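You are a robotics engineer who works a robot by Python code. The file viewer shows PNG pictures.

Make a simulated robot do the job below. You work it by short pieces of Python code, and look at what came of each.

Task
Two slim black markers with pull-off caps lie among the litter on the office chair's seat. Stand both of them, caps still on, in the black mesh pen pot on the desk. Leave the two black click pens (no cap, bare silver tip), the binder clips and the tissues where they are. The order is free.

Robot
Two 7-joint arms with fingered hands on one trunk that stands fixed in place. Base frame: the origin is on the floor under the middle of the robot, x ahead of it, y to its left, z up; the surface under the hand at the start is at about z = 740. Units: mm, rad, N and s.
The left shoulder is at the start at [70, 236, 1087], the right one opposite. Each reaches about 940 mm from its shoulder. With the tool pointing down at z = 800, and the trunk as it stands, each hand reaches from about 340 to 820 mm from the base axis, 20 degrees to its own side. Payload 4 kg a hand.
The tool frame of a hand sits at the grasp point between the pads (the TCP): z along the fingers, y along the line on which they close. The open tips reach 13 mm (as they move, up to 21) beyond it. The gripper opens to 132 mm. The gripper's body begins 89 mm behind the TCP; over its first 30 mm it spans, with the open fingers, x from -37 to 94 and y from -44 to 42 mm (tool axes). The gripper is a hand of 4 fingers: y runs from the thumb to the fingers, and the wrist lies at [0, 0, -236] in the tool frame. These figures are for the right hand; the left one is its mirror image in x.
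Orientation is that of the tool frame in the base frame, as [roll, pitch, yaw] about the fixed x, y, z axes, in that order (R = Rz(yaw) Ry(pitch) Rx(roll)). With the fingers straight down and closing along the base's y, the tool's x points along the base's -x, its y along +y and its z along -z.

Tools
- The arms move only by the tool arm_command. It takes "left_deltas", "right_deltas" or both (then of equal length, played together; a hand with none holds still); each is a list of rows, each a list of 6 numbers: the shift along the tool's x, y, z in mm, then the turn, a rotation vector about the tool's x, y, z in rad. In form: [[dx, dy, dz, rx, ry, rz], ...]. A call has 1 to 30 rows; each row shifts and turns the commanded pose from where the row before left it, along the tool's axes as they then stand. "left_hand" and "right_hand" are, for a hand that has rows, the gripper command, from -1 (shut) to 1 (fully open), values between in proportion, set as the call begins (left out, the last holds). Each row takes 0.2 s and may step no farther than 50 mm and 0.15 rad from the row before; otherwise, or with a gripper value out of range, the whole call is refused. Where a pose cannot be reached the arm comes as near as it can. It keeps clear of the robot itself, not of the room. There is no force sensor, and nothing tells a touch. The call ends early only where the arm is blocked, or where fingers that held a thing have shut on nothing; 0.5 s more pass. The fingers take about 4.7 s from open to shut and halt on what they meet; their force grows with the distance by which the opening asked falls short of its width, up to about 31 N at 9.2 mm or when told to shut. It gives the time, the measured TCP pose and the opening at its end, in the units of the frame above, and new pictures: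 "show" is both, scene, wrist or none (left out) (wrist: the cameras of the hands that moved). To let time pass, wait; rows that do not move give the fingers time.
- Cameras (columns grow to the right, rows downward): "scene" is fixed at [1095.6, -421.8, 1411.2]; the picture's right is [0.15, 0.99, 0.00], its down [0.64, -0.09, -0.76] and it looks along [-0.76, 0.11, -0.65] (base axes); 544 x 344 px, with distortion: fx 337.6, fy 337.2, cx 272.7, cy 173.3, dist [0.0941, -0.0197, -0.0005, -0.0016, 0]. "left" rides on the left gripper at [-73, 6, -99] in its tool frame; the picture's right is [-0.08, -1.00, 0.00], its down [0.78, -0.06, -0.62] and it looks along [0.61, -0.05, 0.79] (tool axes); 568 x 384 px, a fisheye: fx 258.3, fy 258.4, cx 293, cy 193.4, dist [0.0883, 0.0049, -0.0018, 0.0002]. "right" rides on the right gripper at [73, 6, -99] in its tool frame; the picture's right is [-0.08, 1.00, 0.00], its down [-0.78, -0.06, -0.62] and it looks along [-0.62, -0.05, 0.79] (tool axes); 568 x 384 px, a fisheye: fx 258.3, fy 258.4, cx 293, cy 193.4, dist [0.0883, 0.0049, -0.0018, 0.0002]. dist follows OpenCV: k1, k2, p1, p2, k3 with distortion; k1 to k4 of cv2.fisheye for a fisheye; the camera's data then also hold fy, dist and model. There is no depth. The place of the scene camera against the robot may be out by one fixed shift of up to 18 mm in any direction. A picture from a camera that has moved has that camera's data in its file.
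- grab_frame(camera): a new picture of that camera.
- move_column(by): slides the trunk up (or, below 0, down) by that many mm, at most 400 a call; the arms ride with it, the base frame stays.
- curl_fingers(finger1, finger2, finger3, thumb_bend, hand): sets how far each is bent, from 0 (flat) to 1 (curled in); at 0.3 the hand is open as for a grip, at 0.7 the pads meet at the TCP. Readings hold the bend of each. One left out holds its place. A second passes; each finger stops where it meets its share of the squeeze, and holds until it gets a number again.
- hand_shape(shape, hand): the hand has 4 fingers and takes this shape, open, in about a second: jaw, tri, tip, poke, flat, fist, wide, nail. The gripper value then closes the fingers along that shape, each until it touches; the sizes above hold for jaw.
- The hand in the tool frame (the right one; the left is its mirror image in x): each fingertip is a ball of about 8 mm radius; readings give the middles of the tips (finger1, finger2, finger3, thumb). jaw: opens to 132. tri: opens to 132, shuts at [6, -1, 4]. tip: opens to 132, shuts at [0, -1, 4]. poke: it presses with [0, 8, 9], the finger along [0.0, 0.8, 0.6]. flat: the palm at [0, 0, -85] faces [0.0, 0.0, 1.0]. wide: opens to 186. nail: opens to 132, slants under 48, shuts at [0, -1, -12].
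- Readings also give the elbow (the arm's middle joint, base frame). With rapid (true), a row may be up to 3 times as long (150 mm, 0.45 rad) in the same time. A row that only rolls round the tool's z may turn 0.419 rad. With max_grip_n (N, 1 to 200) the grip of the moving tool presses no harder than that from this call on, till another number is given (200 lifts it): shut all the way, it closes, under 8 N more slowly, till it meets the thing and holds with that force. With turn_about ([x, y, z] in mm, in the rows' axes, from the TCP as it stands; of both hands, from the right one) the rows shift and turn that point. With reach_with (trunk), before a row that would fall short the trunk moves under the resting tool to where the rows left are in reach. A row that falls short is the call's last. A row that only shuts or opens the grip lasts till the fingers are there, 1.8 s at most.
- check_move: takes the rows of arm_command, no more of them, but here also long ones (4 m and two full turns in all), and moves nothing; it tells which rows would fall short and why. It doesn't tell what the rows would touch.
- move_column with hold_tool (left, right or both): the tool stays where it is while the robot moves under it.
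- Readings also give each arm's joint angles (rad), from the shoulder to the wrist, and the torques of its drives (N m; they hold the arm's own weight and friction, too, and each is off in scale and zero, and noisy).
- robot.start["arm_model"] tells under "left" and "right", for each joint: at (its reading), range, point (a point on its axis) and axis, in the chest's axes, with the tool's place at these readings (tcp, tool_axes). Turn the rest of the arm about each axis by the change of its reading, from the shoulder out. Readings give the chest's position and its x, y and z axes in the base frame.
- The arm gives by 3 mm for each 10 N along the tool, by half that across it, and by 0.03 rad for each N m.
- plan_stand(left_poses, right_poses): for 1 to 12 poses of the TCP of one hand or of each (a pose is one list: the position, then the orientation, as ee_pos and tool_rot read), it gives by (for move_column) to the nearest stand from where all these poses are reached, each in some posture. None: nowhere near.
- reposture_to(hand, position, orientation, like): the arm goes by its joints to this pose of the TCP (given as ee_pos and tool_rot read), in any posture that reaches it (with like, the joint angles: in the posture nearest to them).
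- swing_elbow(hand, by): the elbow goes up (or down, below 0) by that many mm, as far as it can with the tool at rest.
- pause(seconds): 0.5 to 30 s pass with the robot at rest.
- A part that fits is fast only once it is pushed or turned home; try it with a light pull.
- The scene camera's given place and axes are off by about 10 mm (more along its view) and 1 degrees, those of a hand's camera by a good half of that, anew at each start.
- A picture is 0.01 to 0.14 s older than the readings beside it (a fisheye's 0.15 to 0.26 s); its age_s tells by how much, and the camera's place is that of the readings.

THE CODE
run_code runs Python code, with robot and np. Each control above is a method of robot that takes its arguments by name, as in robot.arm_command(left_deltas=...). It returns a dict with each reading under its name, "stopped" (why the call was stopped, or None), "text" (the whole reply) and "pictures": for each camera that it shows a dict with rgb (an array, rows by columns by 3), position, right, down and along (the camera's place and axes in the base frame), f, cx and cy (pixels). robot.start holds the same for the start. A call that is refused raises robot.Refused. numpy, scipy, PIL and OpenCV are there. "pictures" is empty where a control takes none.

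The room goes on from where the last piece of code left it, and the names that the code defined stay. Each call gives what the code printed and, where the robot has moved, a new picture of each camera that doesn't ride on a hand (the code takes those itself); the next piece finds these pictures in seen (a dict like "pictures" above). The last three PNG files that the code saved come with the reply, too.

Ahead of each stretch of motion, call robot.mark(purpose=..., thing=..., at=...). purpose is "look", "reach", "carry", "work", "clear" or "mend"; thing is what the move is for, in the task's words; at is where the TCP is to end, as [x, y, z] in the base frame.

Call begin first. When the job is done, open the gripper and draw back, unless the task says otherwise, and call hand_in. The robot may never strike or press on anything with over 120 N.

Request:
begin()

```text
The code runs in /workdir/runs/start0.
t: 0.0
left_ee_pos: [619.6, -16.2, 1039.0]
left_tool_rot: [3.14, -0.001, -3.141]
left_grip_width: 131.8
left_shape: jaw
left_bend: [0.3, 0.3, 0.3, 0.3]
left_fingertips: [[-22.9, 73.2, 4.4], [-0.8, 74.5, 5.1], [23.2, 74.5, 4.7], [-0.2, -76.0, 4.2]]
left_joint angles: [2.382, -0.276, -2.552, 0.951, -0.965, 1.302, -1.908]
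left_joint torques: [18.44, 8.35, 1.39, -6.6, -0.08, -0.04, -0.17]
left_elbow: [316.3, 123.7, 1307.6]
right_ee_pos: [334.0, -468.6, 1072.5]
right_tool_rot: [3.14, -0.002, -3.141]
right_grip_width: 131.9
right_shape: jaw
right_bend: [0.3, 0.3, 0.3, 0.3]
right_fingertips: [[23.2, 74.0, 5.7], [0.0, 74.1, 5.2], [-22.6, 73.8, 5.2], [-0.3, -74.4, 3.8]]
right_joint angles: [0.253, 2.445, -0.01, 1.972, -1.463, 0.892, 0.33]
right_joint torques: [4.2, 13.88, 7.11, -3.95, 0.0, 0.0, -0.02]
right_elbow: [33.0, -457.3, 1352.0]
trunk travel left (down, up): [-567.0, 373.0]
chest position: [3.3, -2.2, 1086.8]
chest axes: [[1.0, 0.0, -0.0028], [0.0, 1.0, 0.0019], [0.0028, -0.0019, 1.0]]
at 0 s; pictures: scene
```

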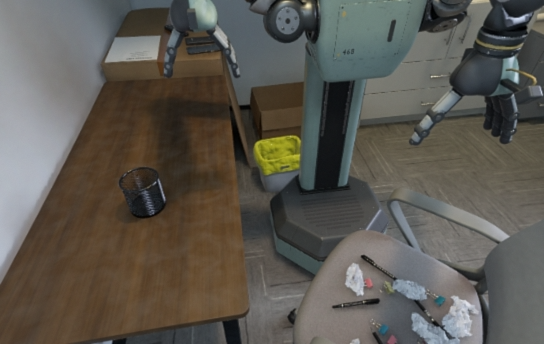

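```python
import numpy as np, cv2, json
from PIL import Image
print(robot.start.keys())
for k,v in robot.start.items():
    if k not in('pictures','text'): print(k,v)
P={}
for c in ['scene','left','right']:
    r=robot.grab_frame(camera=c)
    p=r['pictures'][c]; P[c]=p
    print(c,{k:v for k,v in p.items() if k!='rgb'})
    Image.fromarray(p['rgb']).resize((p['rgb'].shape[1]*3,p['rgb'].shape[0]*3),Image.LANCZOS).save(c+'0.png')
```

```text
dict_keys(['stopped', 'text', 't', 'left_ee_pos', 'left_tool_rot', 'left_grip_width', 'left_shape', 'left_bend', 'left_fingertips', 'left_joint angles', 'left_joint torques', 'left_elbow', 'right_ee_pos', 'right_tool_rot', 'right_grip_width', 'right_shape', 'right_bend', 'right_fingertips', 'right_joint angles', 'right_joint torques', 'right_elbow', 'trunk travel left (down, up)', 'chest position', 'chest axes', 'pictures', 'arm_model'])
stopped None
t 0.0
left_ee_pos [619.6, -16.2, 1039.0]
left_tool_rot [3.14, -0.001, -3.141]
left_grip_width 131.8
left_shape jaw
left_bend [0.3, 0.3, 0.3, 0.3]
left_fingertips [[-22.9, 73.2, 4.4], [-0.8, 74.5, 5.1], [23.2, 74.5, 4.7], [-0.2, -76.0, 4.2]]
left_joint angles [2.382, -0.276, -2.552, 0.951, -0.965, 1.302, -1.908]
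left_joint torques [18.44, 8.35, 1.39, -6.6, -0.08, -0.04, -0.17]
left_elbow [316.3, 123.7, 1307.6]
right_ee_pos [334.0, -468.6, 1072.5]
right_tool_rot [3.14, -0.002, -3.141]
right_grip_width 131.9
right_shape jaw
right_bend [0.3, 0.3, 0.3, 0.3]
right_fingertips [[23.2, 74.0, 5.7], [0.0, 74.1, 5.2], [-22.6, 73.8, 5.2], [-0.3, -74.4, 3.8]]
right_joint angles [0.253, 2.445, -0.01, 1.972, -1.463, 0.892, 0.33]
right_joint torques [4.2, 13.88, 7.11, -3.95, 0.0, 0.0, -0.02]
right_elbow [33.0, -457.3, 1352.0]
trunk travel left (down, up) [-567.0, 373.0]
chest position [3.3, -2.2, 1086.8]
chest axes [[1.0, 0.0, -0.0028], [0.0, 1.0, 0.0019], [0.0028, -0.0019, 1.0]]
arm_model {'left': {'at': [2.38237, -0.27611, -2.55097, 0.95138, -0.96552, 1.30132, -1.90799], 'range': [[-1.15192, 2.96706], [-0.40143, 2.56563], [-2.56563, 2.56563], [0.03491, 2.51327], [-1.46608, 1.46608], [-2.00713, 2.00713], [-3.00197, 3.00197]], 'point': [[67.0, 164.3, 0.2], [67.0, 237.6, 0.0], [135.8, 209.3, 73.0], [312.1, 126.5, 221.9], [541.3, -37.3, 211.1], [612.8, -12.3, 190.4], [613.0, -12.5, 135.4]], 'axis': [[0.0, -1.0, 0.0019], [-0.7272, 0.0013, 0.6864], [-0.6604, 0.2713, -0.7002], [0.5604, 0.7987, -0.2191], [-0.2475, -0.0909, -0.9646], [-0.331, 0.9436, -0.004], [-0.0038, 0.0029, 1.0]], 'slides': [False, False, False, False, False, False, False], 'tcp': [613.7, -13.0, -46.0], 'tool_axes': [[-1.0, -0.0002, -0.0038], [-0.0001, 1.0, -0.0029], [0.0038, -0.0029, -1.0]]}, 'right': {'at': [0.25307, 2.44608, -0.01082, 1.97257, -1.46259, 0.89221, 0.33022], 'range': [[-1.15192, 2.96706], [-0.40143, 2.56563], [-2.56563, 2.56563], [0.03491, 2.51327], [-1.46608, 1.46608], [-2.00713, 2.00713], [-3.00197, 3.00197]], 'point': [[67.0, -160.2, 0.8], [67.0, -233.5, 0.9], [46.8, -300.1, 78.4], [30.0, -455.8, 267.0], [307.4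, -406.4, 273.5], [327.5, -464.3, 224.5], [327.7, -464.4, 169.5]], 'axis': [[0.0, -1.0, 0.0019], [-0.9675, -0.0005, -0.253], [-0.1942, -0.6394, 0.7439], [-0.1516, 0.7688, 0.6212], [0.2003, -0.5916, 0.781], [0.9459, 0.3244, 0.0031], [0.0043, -0.0028, -1.0]], 'slides': [False, False, False, False, False, False, False], 'tcp': [328.5, -465.0, -11.8], 'tool_axes': [[-1.0, -0.0003, -0.0043], [-0.0003, 1.0, -0.0028], [0.0043, -0.0028, -1.0]]}}
scene {'position': array([1095.6, -421.8, 1411.2]), 'right': array([0.1465, 0.9892, 0.    ]), 'down': array([ 0.6381, -0.0945, -0.7641]), 'along': array([-0.7559,  0.112 , -0.6451]), 'f': 337.6, 'cx': 272.7, 'cy': 173.3, 'fy': 337.2, 'dist': array([ 0.0941, -0.0197, -0.0005, -0.0016,  0.    ]), 'model': 'radial', 'age_s': 0.017}
left {'position': array([ 692.3,  -10.9, 1135.5]), 'right': array([ 0.0769, -0.9971, -0.0015]), 'down': array([-0.7835, -0.0614,  0.6183]), 'along': array([-0.6165, -0.0463, -0.7859]), 'f': 258.3, 'cx': 293.0, 'cy': 193.4, 'fy': 258.4, 'dist': array([ 0.0883,  0.0049, -0.0018,  0.0002]), 'model': 'fisheye', 'age_s': 0.177}
right {'position': array([ 260. , -463.1, 1170.3]), 'right': array([0.0769, 0.997 , 0.0017]), 'down': array([ 0.7852, -0.0615,  0.6162]), 'along': array([ 0.6145, -0.0461, -0.7876]), 'f': 258.3, 'cx': 293.0, 'cy': 193.4, 'fy': 258.4, 'dist': array([ 0.0883,  0.0049, -0.0018,  0.0002]), 'model': 'fisheye', 'age_s': 0.201}
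at 0 s; pictures: scene0.png, left0.png, right0.png
```

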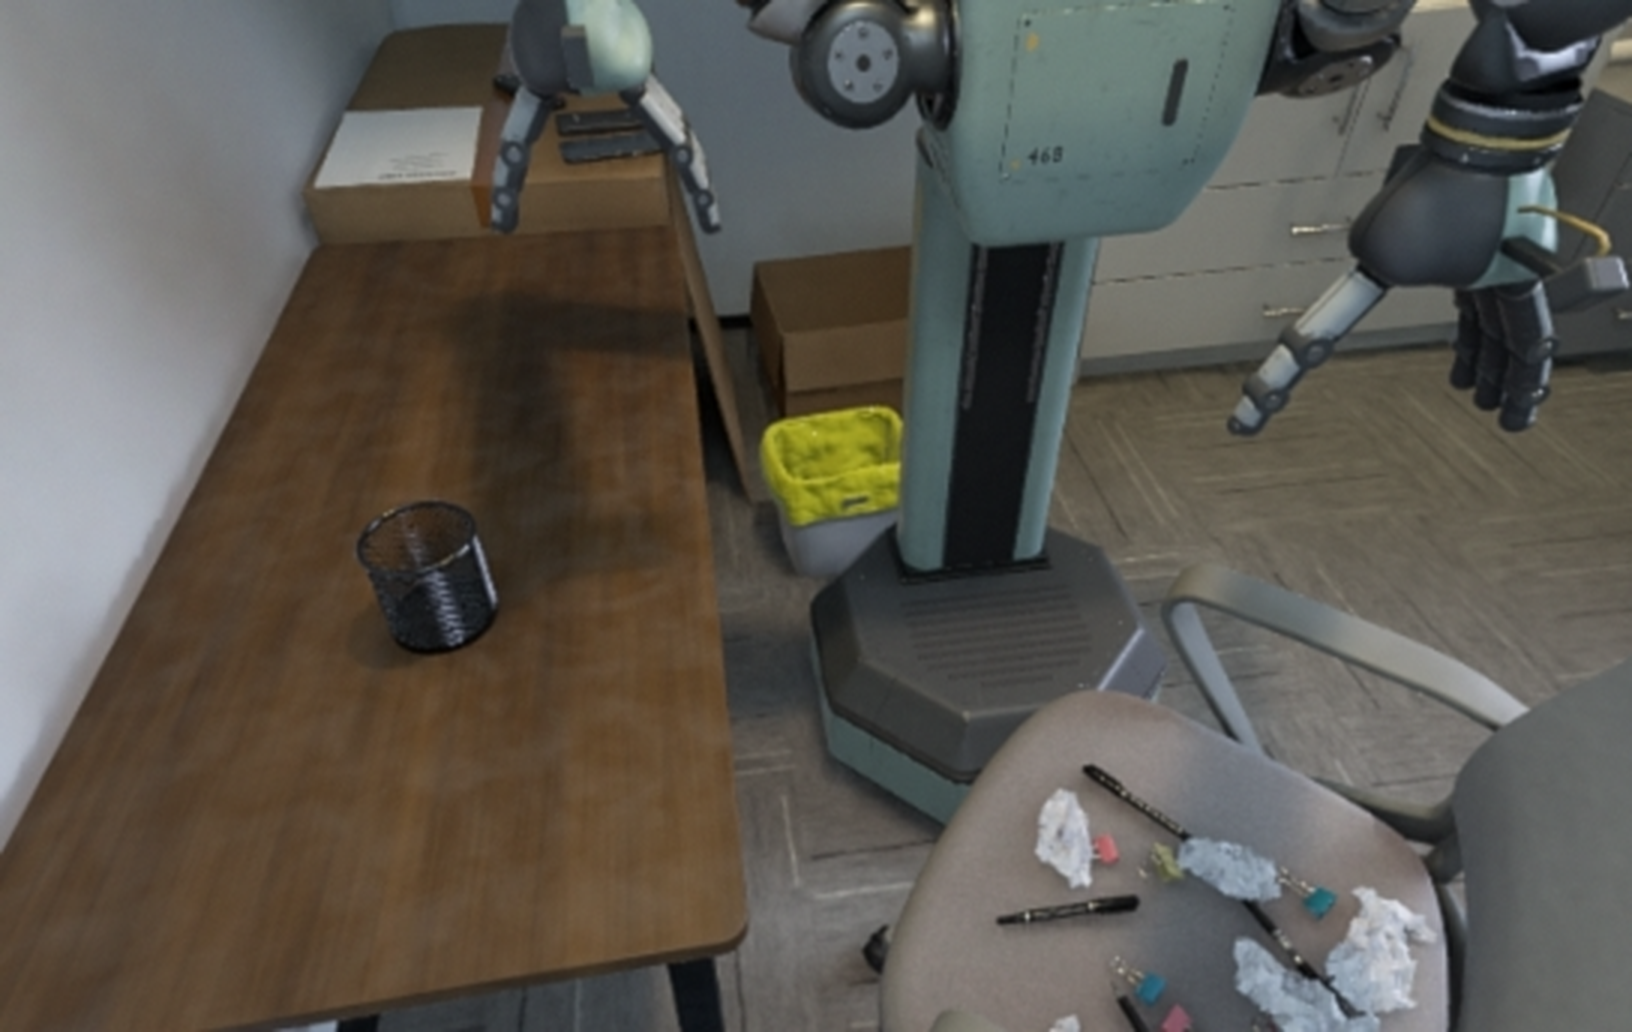

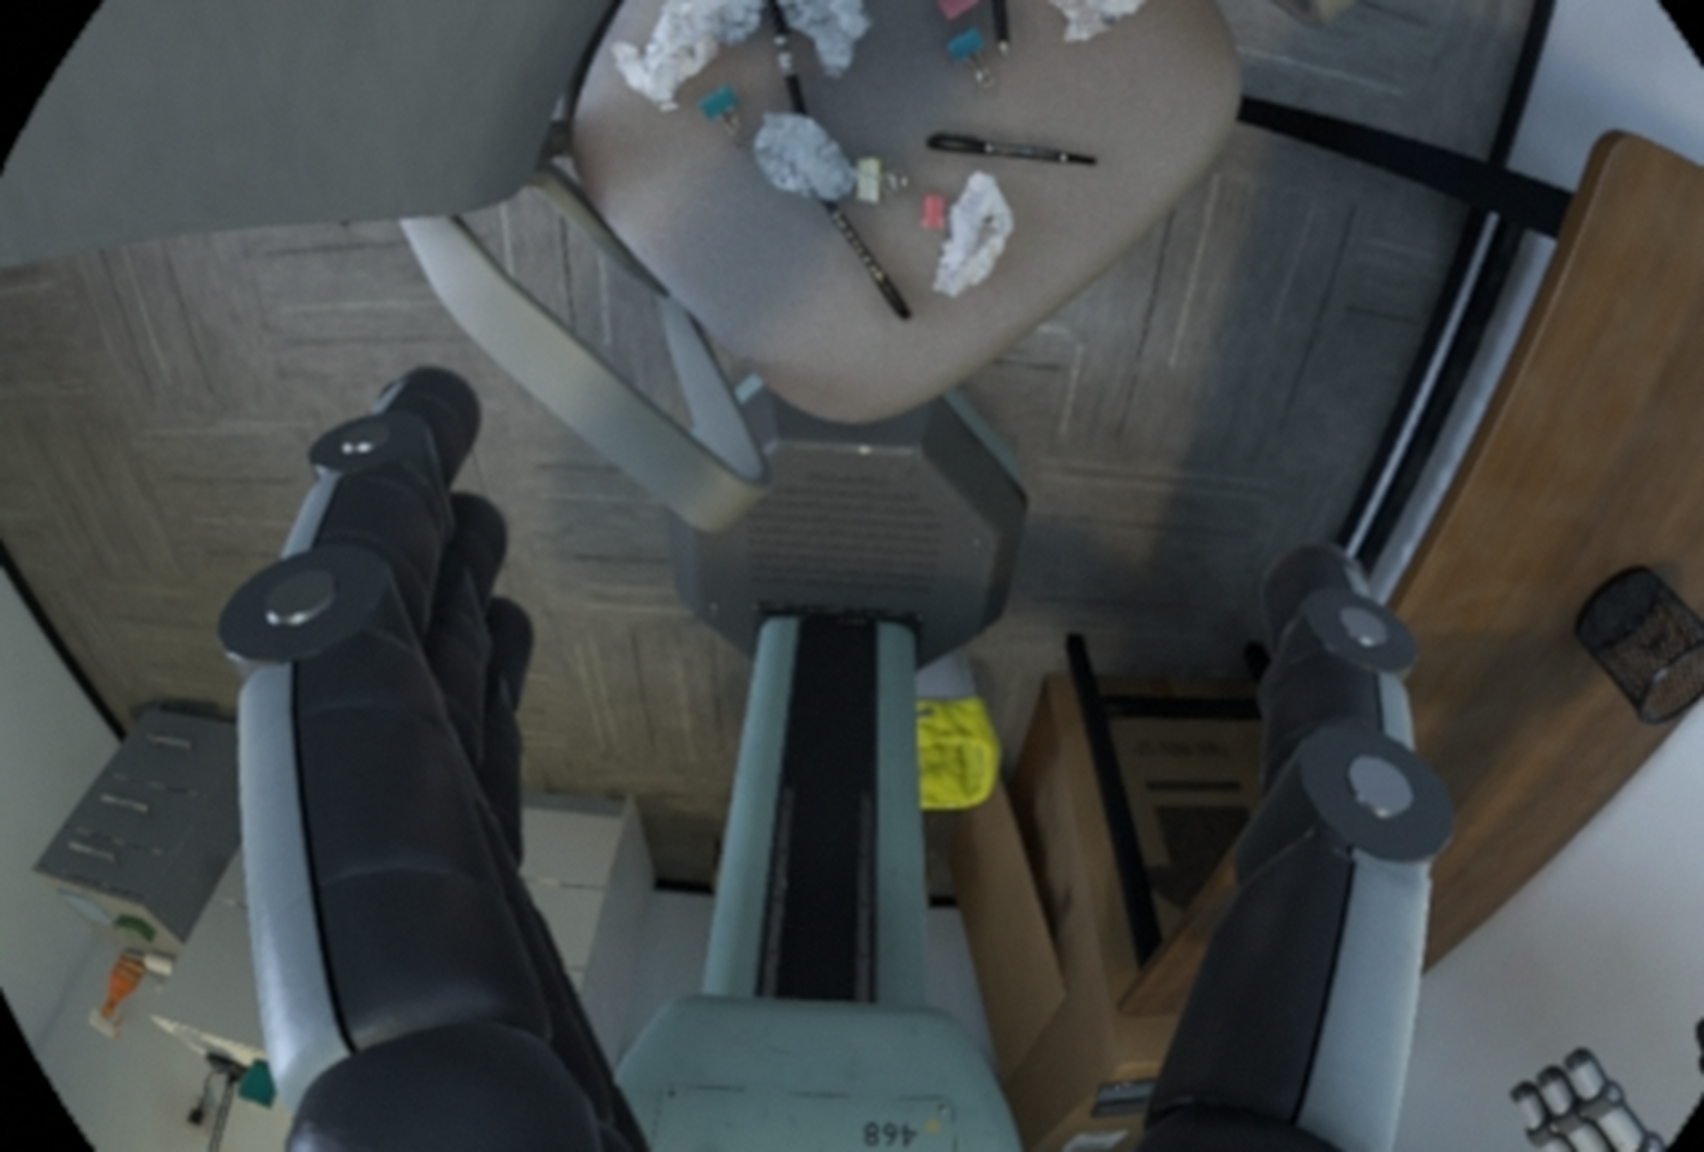

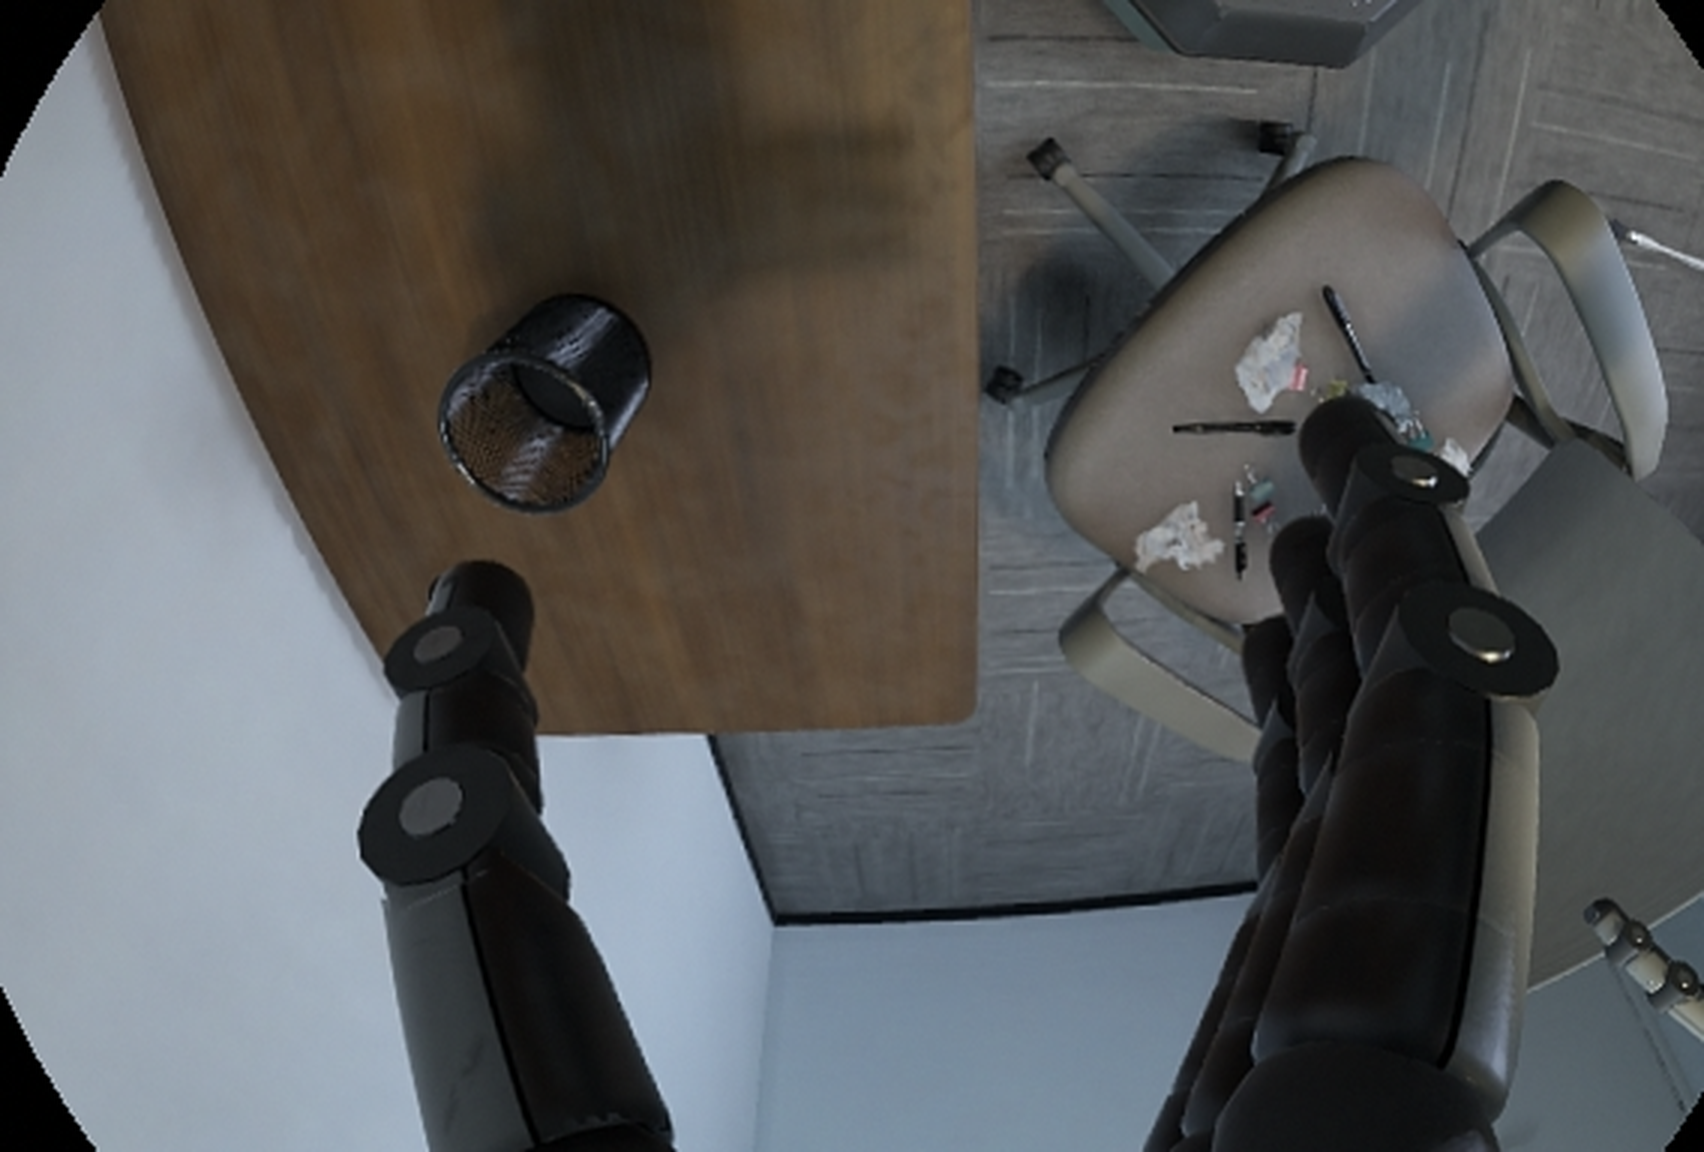

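```python
def avg(cam,n=8):
    ps=[robot.grab_frame(camera=cam)['pictures'][cam] for _ in range(n)]
    p=dict(ps[-1]); p['rgb']=np.mean([q['rgb'].astype(float) for q in ps],0).round().astype(np.uint8)
    return p
def crop(p,x0,y0,x1,y1,s,name,gamma=1.0,grid=True):
    im=p['rgb'][y0:y1,x0:x1]
    im=(255*(im/255.)**gamma).astype(np.uint8)
    im=cv2.resize(im,None,fx=s,fy=s,interpolation=cv2.INTER_CUBIC)
    if grid:
        for x in range((x0+9)//10*10,x1,10):
            X=int((x-x0+0.5)*s); cv2.line(im,(X,0),(X,8),(255,255,0),1); cv2.putText(im,str(x),(X-12,20),0,0.35,(255,255,0),1)
        for y in range((y0+9)//10*10,y1,10):
            Y=int((y-y0+0.5)*s); cv2.line(im,(0,Y),(8,Y),(255,255,0),1); cv2.putText(im,str(y),(10,Y+4),0,0.35,(255,255,0),1)
    Image.fromarray(im).save(name)
A0={c:avg(c) for c in ['scene','left','right']}
print([np.abs(A0[c]['rgb'].astype(float)-P[c]['rgb']).mean() for c in A0])
crop(A0['scene'],320,240,490,344,9,'a.png',0.7)
crop(A0['left'],220,0,390,120,9,'b.png',0.7)
crop(A0['right'],370,85,500,205,9,'c.png',0.7)
```

```text
[np.float64(0.6309243901048791), np.float64(3.870800322769953), np.float64(11.37043659526604)]
at 0 s; pictures: a.png, b.png, c.png
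```

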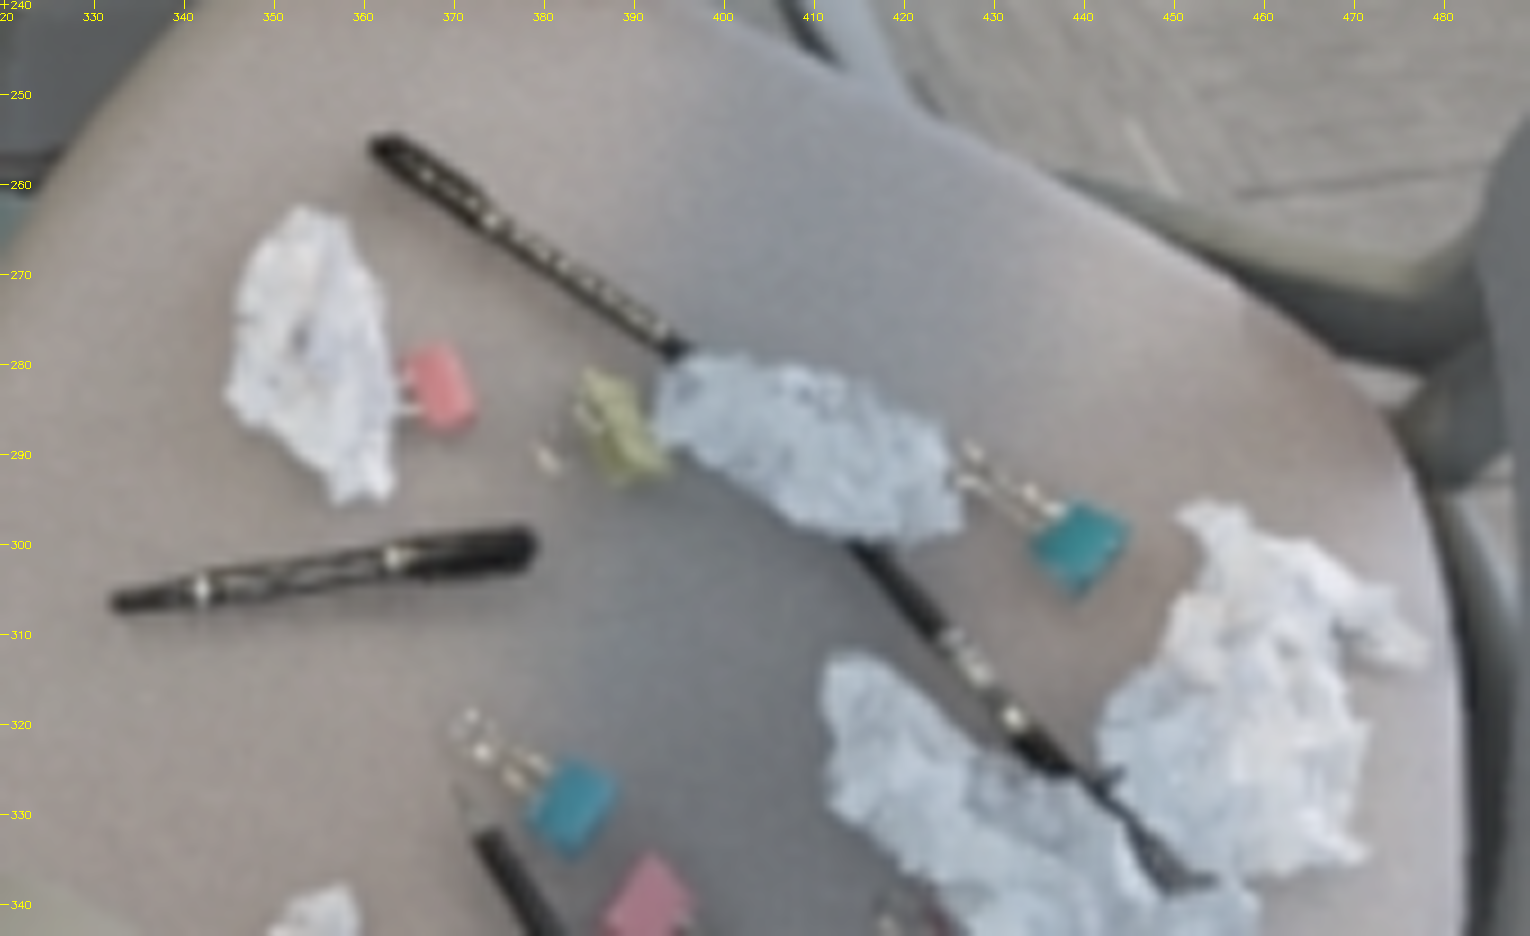

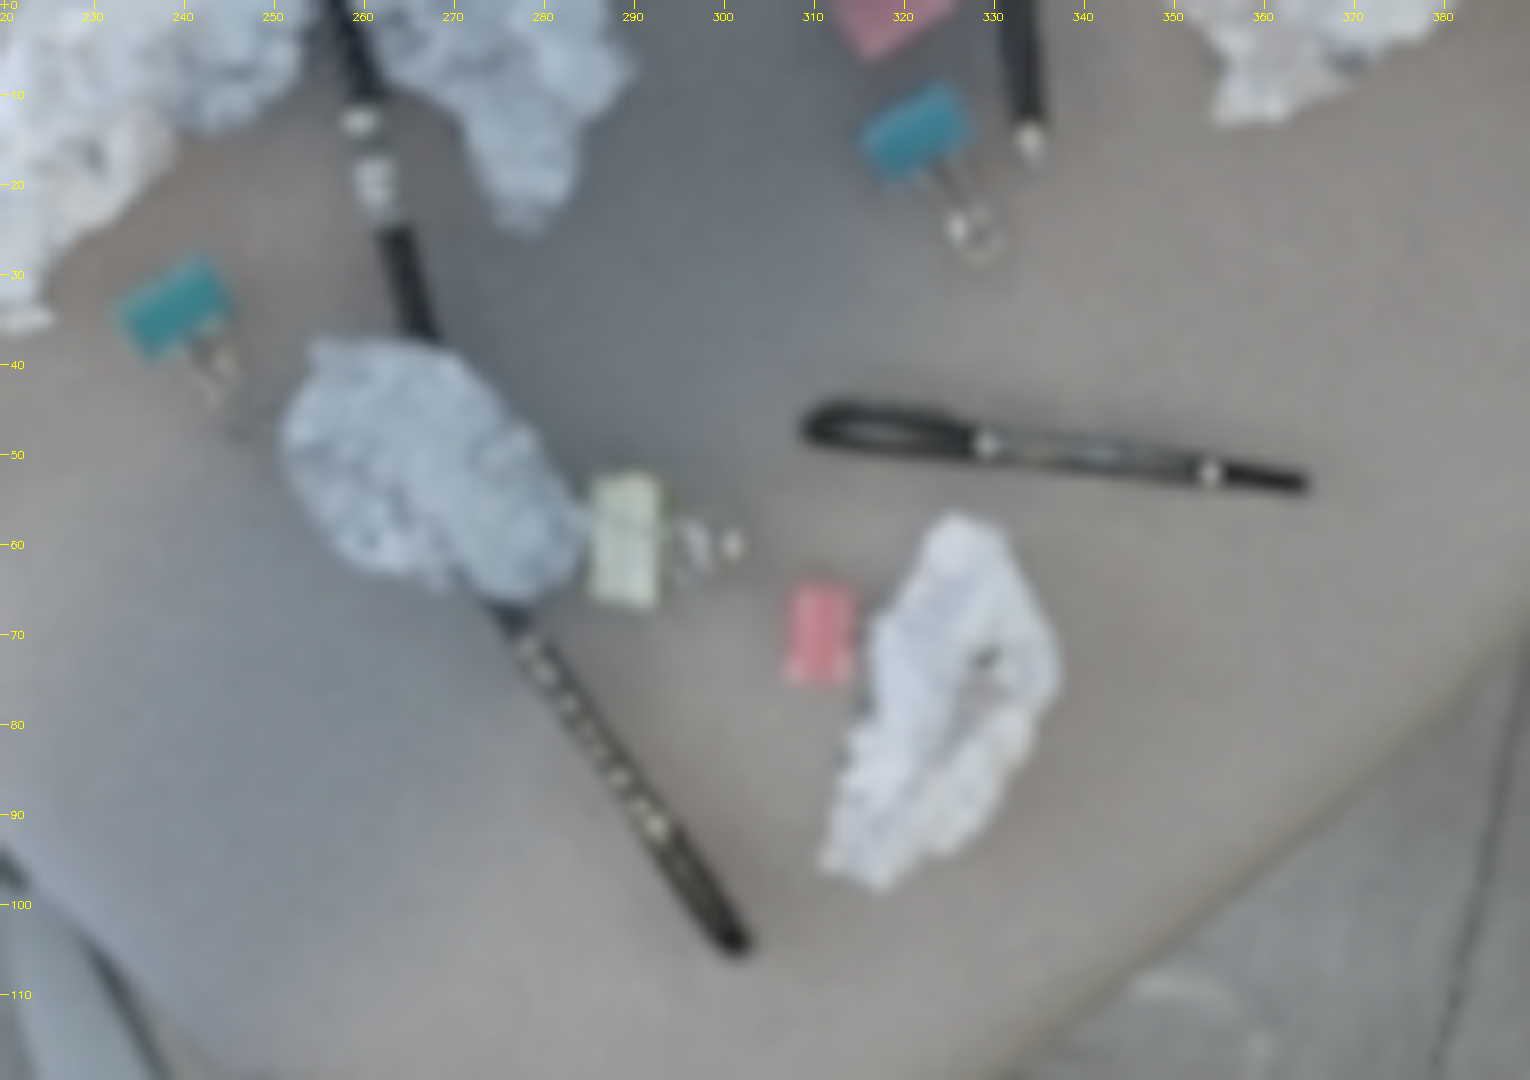

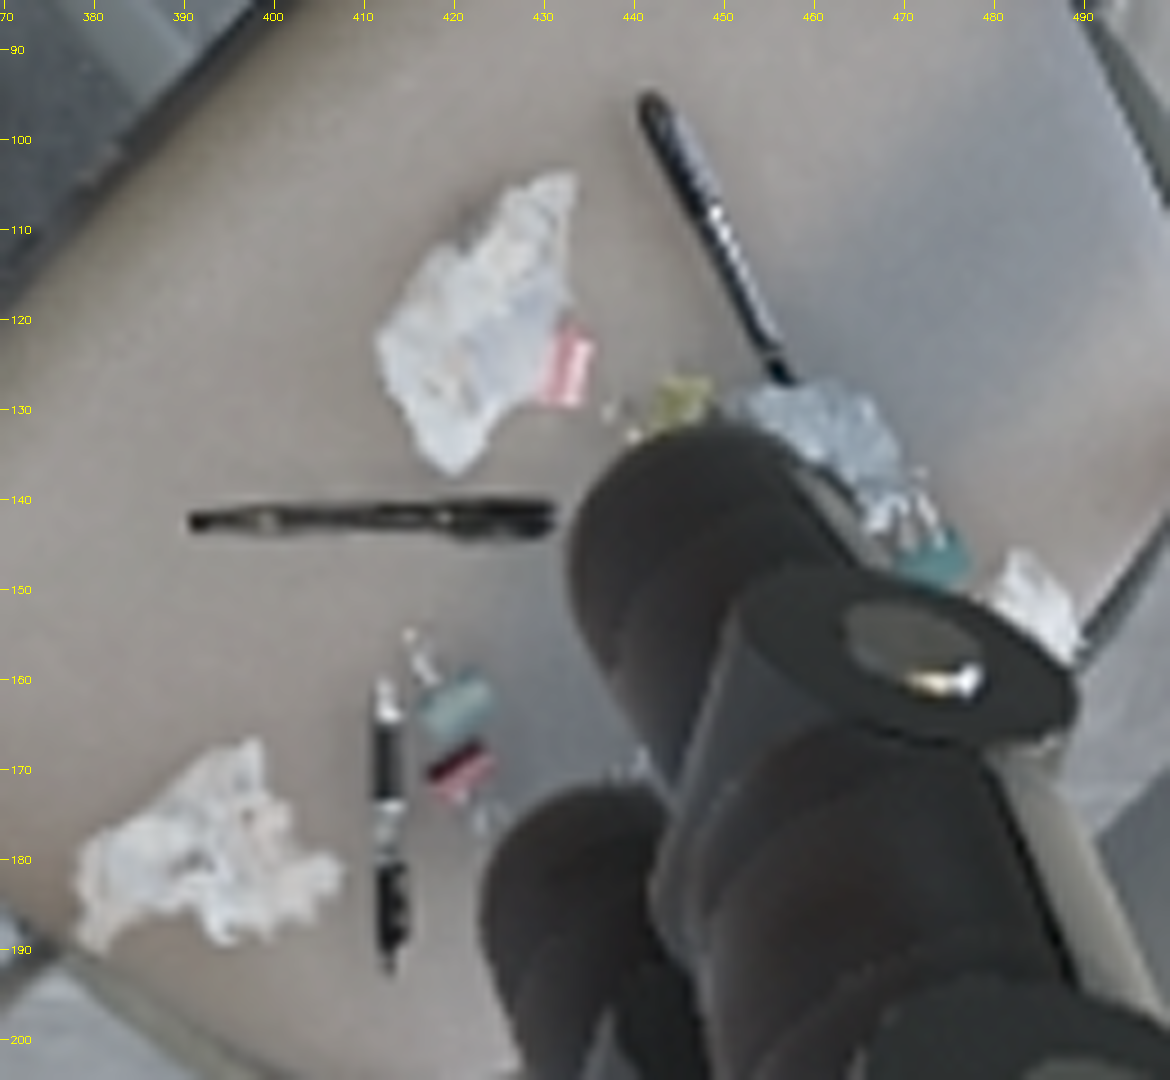

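```python
from scipy.spatial.transform import Rotation as Rot
def Kof(p): return np.array([[p['f'],0,p['cx']],[0,p['fy'],p['cy']],[0,0,1.]])
def Rof(p): return np.array([p['right'],p['down'],p['along']]).T
def ray(p,uv):
    pt=np.array(uv,float).reshape(1,1,2)
    if p['model']=='fisheye': n=cv2.fisheye.undistortPoints(pt,Kof(p),np.array(p['dist'],float))
    else: n=cv2.undistortPoints(pt,Kof(p),np.array(p['dist'],float))
    d=Rof(p)@np.array([n[0,0,0],n[0,0,1],1.]); return np.array(p['position'],float),d/np.linalg.norm(d)
def proj(p,X):
    X=np.atleast_2d(np.array(X,float)); c=(X-p['position'])@Rof(p)
    if p['model']=='fisheye':
        r=np.hypot(c[:,0],c[:,1]); th=np.arctan2(r,c[:,2]); k=p['dist']
        td=th*(1+k[0]*th**2+k[1]*th**4+k[2]*th**6+k[3]*th**8)
        return np.stack([p['cx']+p['f']*td*c[:,0]/r,p['cy']+p['fy']*td*c[:,1]/r],1)
    return cv2.projectPoints(c.reshape(-1,1,3),np.zeros(3),np.zeros(3),Kof(p),np.array(p['dist'],float))[0].reshape(-1,2)
def tri(obs):
    A=np.zeros((3,3));b=np.zeros(3);rs=[ray(p,uv) for p,uv in obs]
    for o,d in rs:
        M=np.eye(3)-np.outer(d,d);A+=M;b+=M@o
    X=np.linalg.solve(A,b)
    return X.round(1),[round(float(np.linalg.norm(np.cross(X-o,d))),1) for o,d in rs]
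def onz(p,uv,z):
    o,d=ray(p,uv); return (o+d*(z-o[2])/d[2]).round(1)
S,L,Rr=A0['scene'],A0['left'],A0['right']
pts={'A thin':[(331.5,306.5),(365,53.4),(390.5,142.5)],
'A cap':[(379.3,300.3),(308.3,47),(431.5,141.8)],
'A ring thin':[(342,304.8),(354,52),(399.2,142.3)],
'A ring cap':[(363.3,301.5),(329.2,48.7),(418.8,142)],
'B cap':[(361,255.3),(302.5,105.5),(441.3,95)],
'B ring cap':[(374.2,264),(292.5,91.2),(449,108.5)],
'B ring thin':[(392.8,276.3),(278.3,71),(455.3,123.5)],
'pink':[(368.5,282.5),(310.7,69.8),(433,125.5)],
'blue':[(383,329),(321.5,14.3),(420.5,162.8)]}
for k,v in pts.items():
    print(k,tri(list(zip([S,L,Rr],v))),'LR',tri([(L,v[1]),(Rr,v[2])]),'SL',tri([(S,v[0]),(L,v[1])])[0])
crop(S,105,155,185,230,12,'a.png',0.6)
crop(L,510,175,568,250,12,'b.png',0.6)
crop(Rr,135,88,230,180,11,'c.png',0.6)
```

```text
A thin (array([ 622.3, -187.4,  485.7]), [6.2, 1.2, 5.3]) LR (array([ 622.4, -190.6,  482.1]), [1.7, 1.7]) SL [ 624.4 -184.5  494.7]
A cap (array([623. , -48.9, 488.1]), [8.6, 3.3, 6.5]) LR (array([622.1, -53.1, 485.4]), [2.4, 2.4]) SL [625.6 -47.5 500.2]
A ring thin (array([ 622.3, -158.7,  487.6]), [8.1, 2.2, 6.4]) LR (array([ 622.1, -162.8,  483.5]), [1.6, 1.6]) SL [ 625.4 -155.7  500. ]
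A ring cap (array([622.4, -96.5, 491.4]), [8.2, 3.6, 5.2]) LR (array([ 621.8, -100.5,  488.2]), [0.0, 0.0]) SL [626.8 -95.5 506.4]
B cap (array([472.4, -48.5, 490.4]), [9.7, 3.1, 7.2]) LR (array([472.2, -52.1, 483.4]), [0.7, 0.7]) SL [483.6 -48.7 514.4]
B ring cap (array([510.9, -19.5, 495.6]), [8.0, 3.1, 5.2]) LR (array([510.3, -22.9, 491.7]), [0.3, 0.3]) SL [518.9 -20.6 514.5]
B ring thin (array([559.4,  18.2, 493.8]), [9.7, 3.0, 7.1]) LR (array([558.9,  14.3, 488.7]), [1.6, 1.6]) SL [566.1  16.8 514.1]
pink (array([567.3, -59.1, 491.2]), [7.9, 3.1, 5.3]) LR (array([566.8, -62.8, 487.5]), [0.3, 0.3]) SL [573.1 -58.9 507.7]
blue (array([700.6, -70.9, 486.4]), [8.7, 3.7, 6.1]) LR (array([699.6, -75.2, 484.1]), [2.0, 2.0]) SL [701.9 -69.2 496.8]
at 0 s; pictures: a.png, b.png, c.png
```

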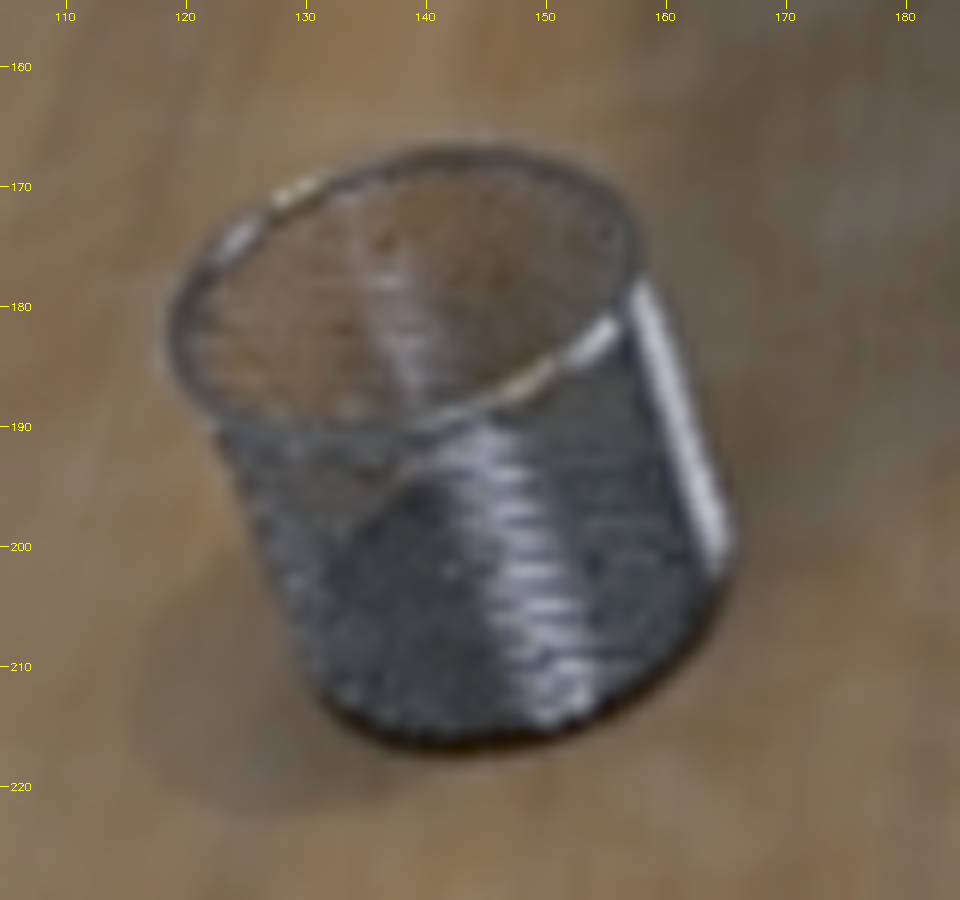

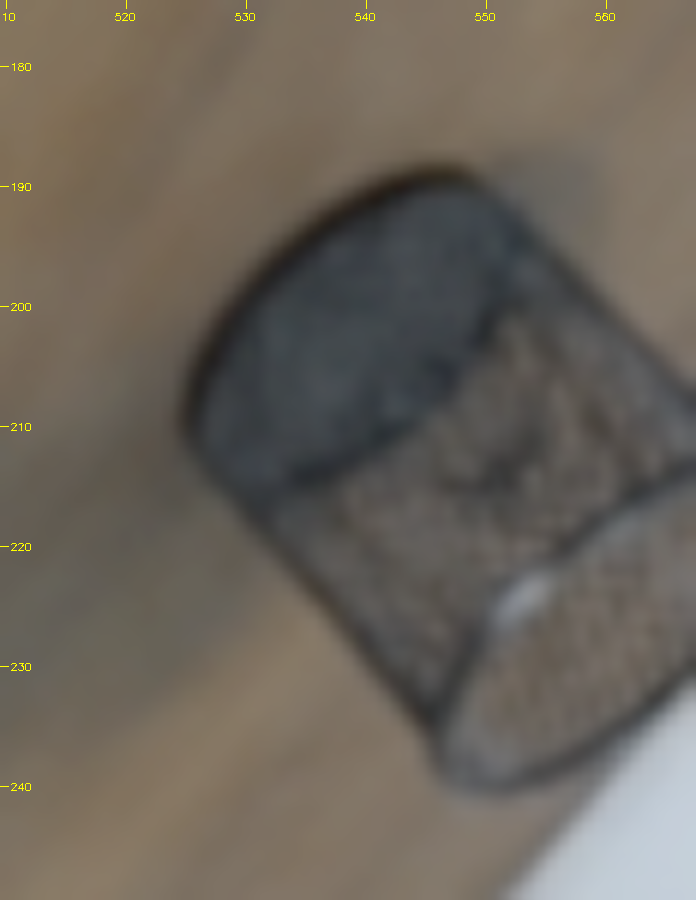

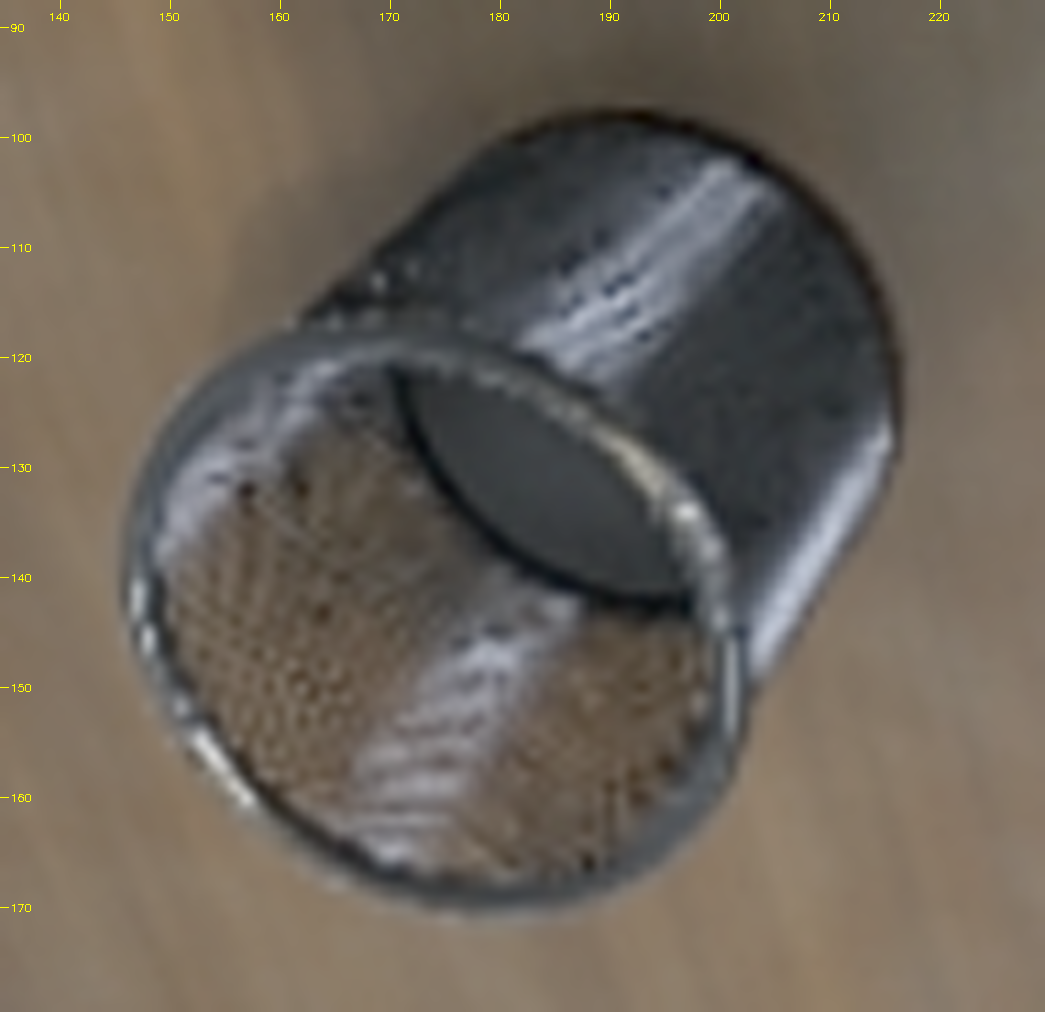

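```python
from scipy.optimize import least_squares
def px(X,Y,x0,y0,s): return (x0+X/s-0.5,y0+Y/s-0.5)
rimS=[px(*q,105,155,12) for q in [(178,335),(235,243),(295,192),(460,155),(590,188),(632,250),(595,335),(525,385),(440,420),(300,428),(205,395)]]
rimR=[px(*q,135,88,11) for q in [(138,600),(160,470),(260,360),(390,342),(500,380),(630,455),(685,510),(732,680),(690,810),(580,885),(480,898),(350,865),(225,775)]]
rimL=[px(*q,510,175,12) for q in [(445,735),(520,600),(600,530),(680,485),(500,790),(600,750),(680,680)]]
botS=[px(*q,105,155,12) for q in [(330,710),(400,745),(480,750),(600,715),(690,640),(728,570)]]
botR=[px(*q,135,88,11) for q in [(520,135),(620,108),(750,145),(860,250),(900,380),(395,380),(440,490),(540,570),(680,608)]]
botL=[px(*q,510,175,12) for q in [(182,415),(225,295),(320,205),(440,165),(500,310),(400,440),(290,495)]]
def res(x,sets):
    out=[]
    for p,pts,z,r in sets(x):
        for uv in pts:
            o,d=ray(p,uv);X=o+d*(z-o[2])/d[2]; out.append((np.hypot(X[0]-x[0],X[1]-x[1])-r)*abs(d[2])**.5)
    return out
for nm,sets in {'all':lambda x:[(S,rimS,x[2],x[3]),(Rr,rimR,x[2],x[3]),(L,rimL,x[2],x[3]),(S,botS,x[4],x[5]),(Rr,botR,x[4],x[5]),(L,botL,x[4],x[5])],
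 'LR':lambda x:[(Rr,rimR,x[2],x[3]),(L,rimL,x[2],x[3]),(Rr,botR,x[4],x[5]),(L,botL,x[4],x[5])],
 'R740':lambda x:[(Rr,rimR,x[2],x[3]),(Rr,botR,740,x[5])],
 'S740':lambda x:[(S,rimS,x[2],x[3]),(S,botS,740,x[5])]}.items():
    f=least_squares(res,[410,-650,840,45,740,42],args=(sets,)); print(nm,f.x.round(1),np.std(f.fun).round(2))
# chair
print('armrest front tip',tri([(S,(1185/3,585/3)),(L,(735/3,500/3)),(Rr,(1550/3,195/3))]))
print('armrest at back',tri([(S,(1510/3,715/3)),(L,(470/3,280/3))]))
print('desk corner',tri([(S,(742/3,935/3)),(L,(1612/3,135/3)),(Rr,(972/3,716/3))]))
# overhead maps
def ortho(p,z,x0,x1,y0,y1,s=1.):
    xs=np.arange(x1,x0,-1/s); ys=np.arange(y1,y0,-1/s)
    X,Y=np.meshgrid(xs,ys,indexing='ij')
    uv=proj(p,np.stack([X.ravel(),Y.ravel(),np.full(X.size,z)],1)).astype(np.float32).reshape(X.shape+(2,))
    im=cv2.remap((255*(p['rgb']/255.)**0.7).astype(np.uint8),uv[...,0],uv[...,1],cv2.INTER_CUBIC)
    st=100 if s<2 else (20 if s<6 else 10)
    for x in range(int(np.ceil(x0/st))*st,int(x1),st):
        r=int((x1-x)*s); cv2.line(im,(0,r),(12,r),(255,255,0),1); cv2.putText(im,str(x),(14,r+4),0,0.4,(255,255,0),1)
    for y in range(int(np.ceil(y0/st))*st,int(y1),st):
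        c=int((y1-y)*s); cv2.line(im,(c,0),(c,12),(255,255,0),1); cv2.putText(im,str(y),(c-12,24),0,0.4,(255,255,0),1)
    return im
Image.fromarray(np.vstack([np.hstack([ortho(p,z,200,1100,-400,500,0.6) for p in (S,L,Rr)]) for z in (485,680)])).save('a.png')
```

```text
all [ 408.7 -653.8  844.5   43.2  752.8   43.7] 3.59
LR [ 411.2 -651.6  842.8   42.6  753.1   44.8] 1.55
R740 [ 415.3 -657.1  834.2   43.8  739.8   44.8] 0.63
S740 [ 390.4 -664.4  834.7   45.   781.8   45.6] 0.59
armrest front tip (array([348.5,  85.9, 614. ]), [18.4, 8.3, 11.4])
armrest at back (array([566.6, 263.4, 665.4]), [27.0, 27.0])
desk corner (array([ 737.3, -421.8,  743. ]), [1.9, 3.2, 2.5])
at 0 s; pictures: a.png
```

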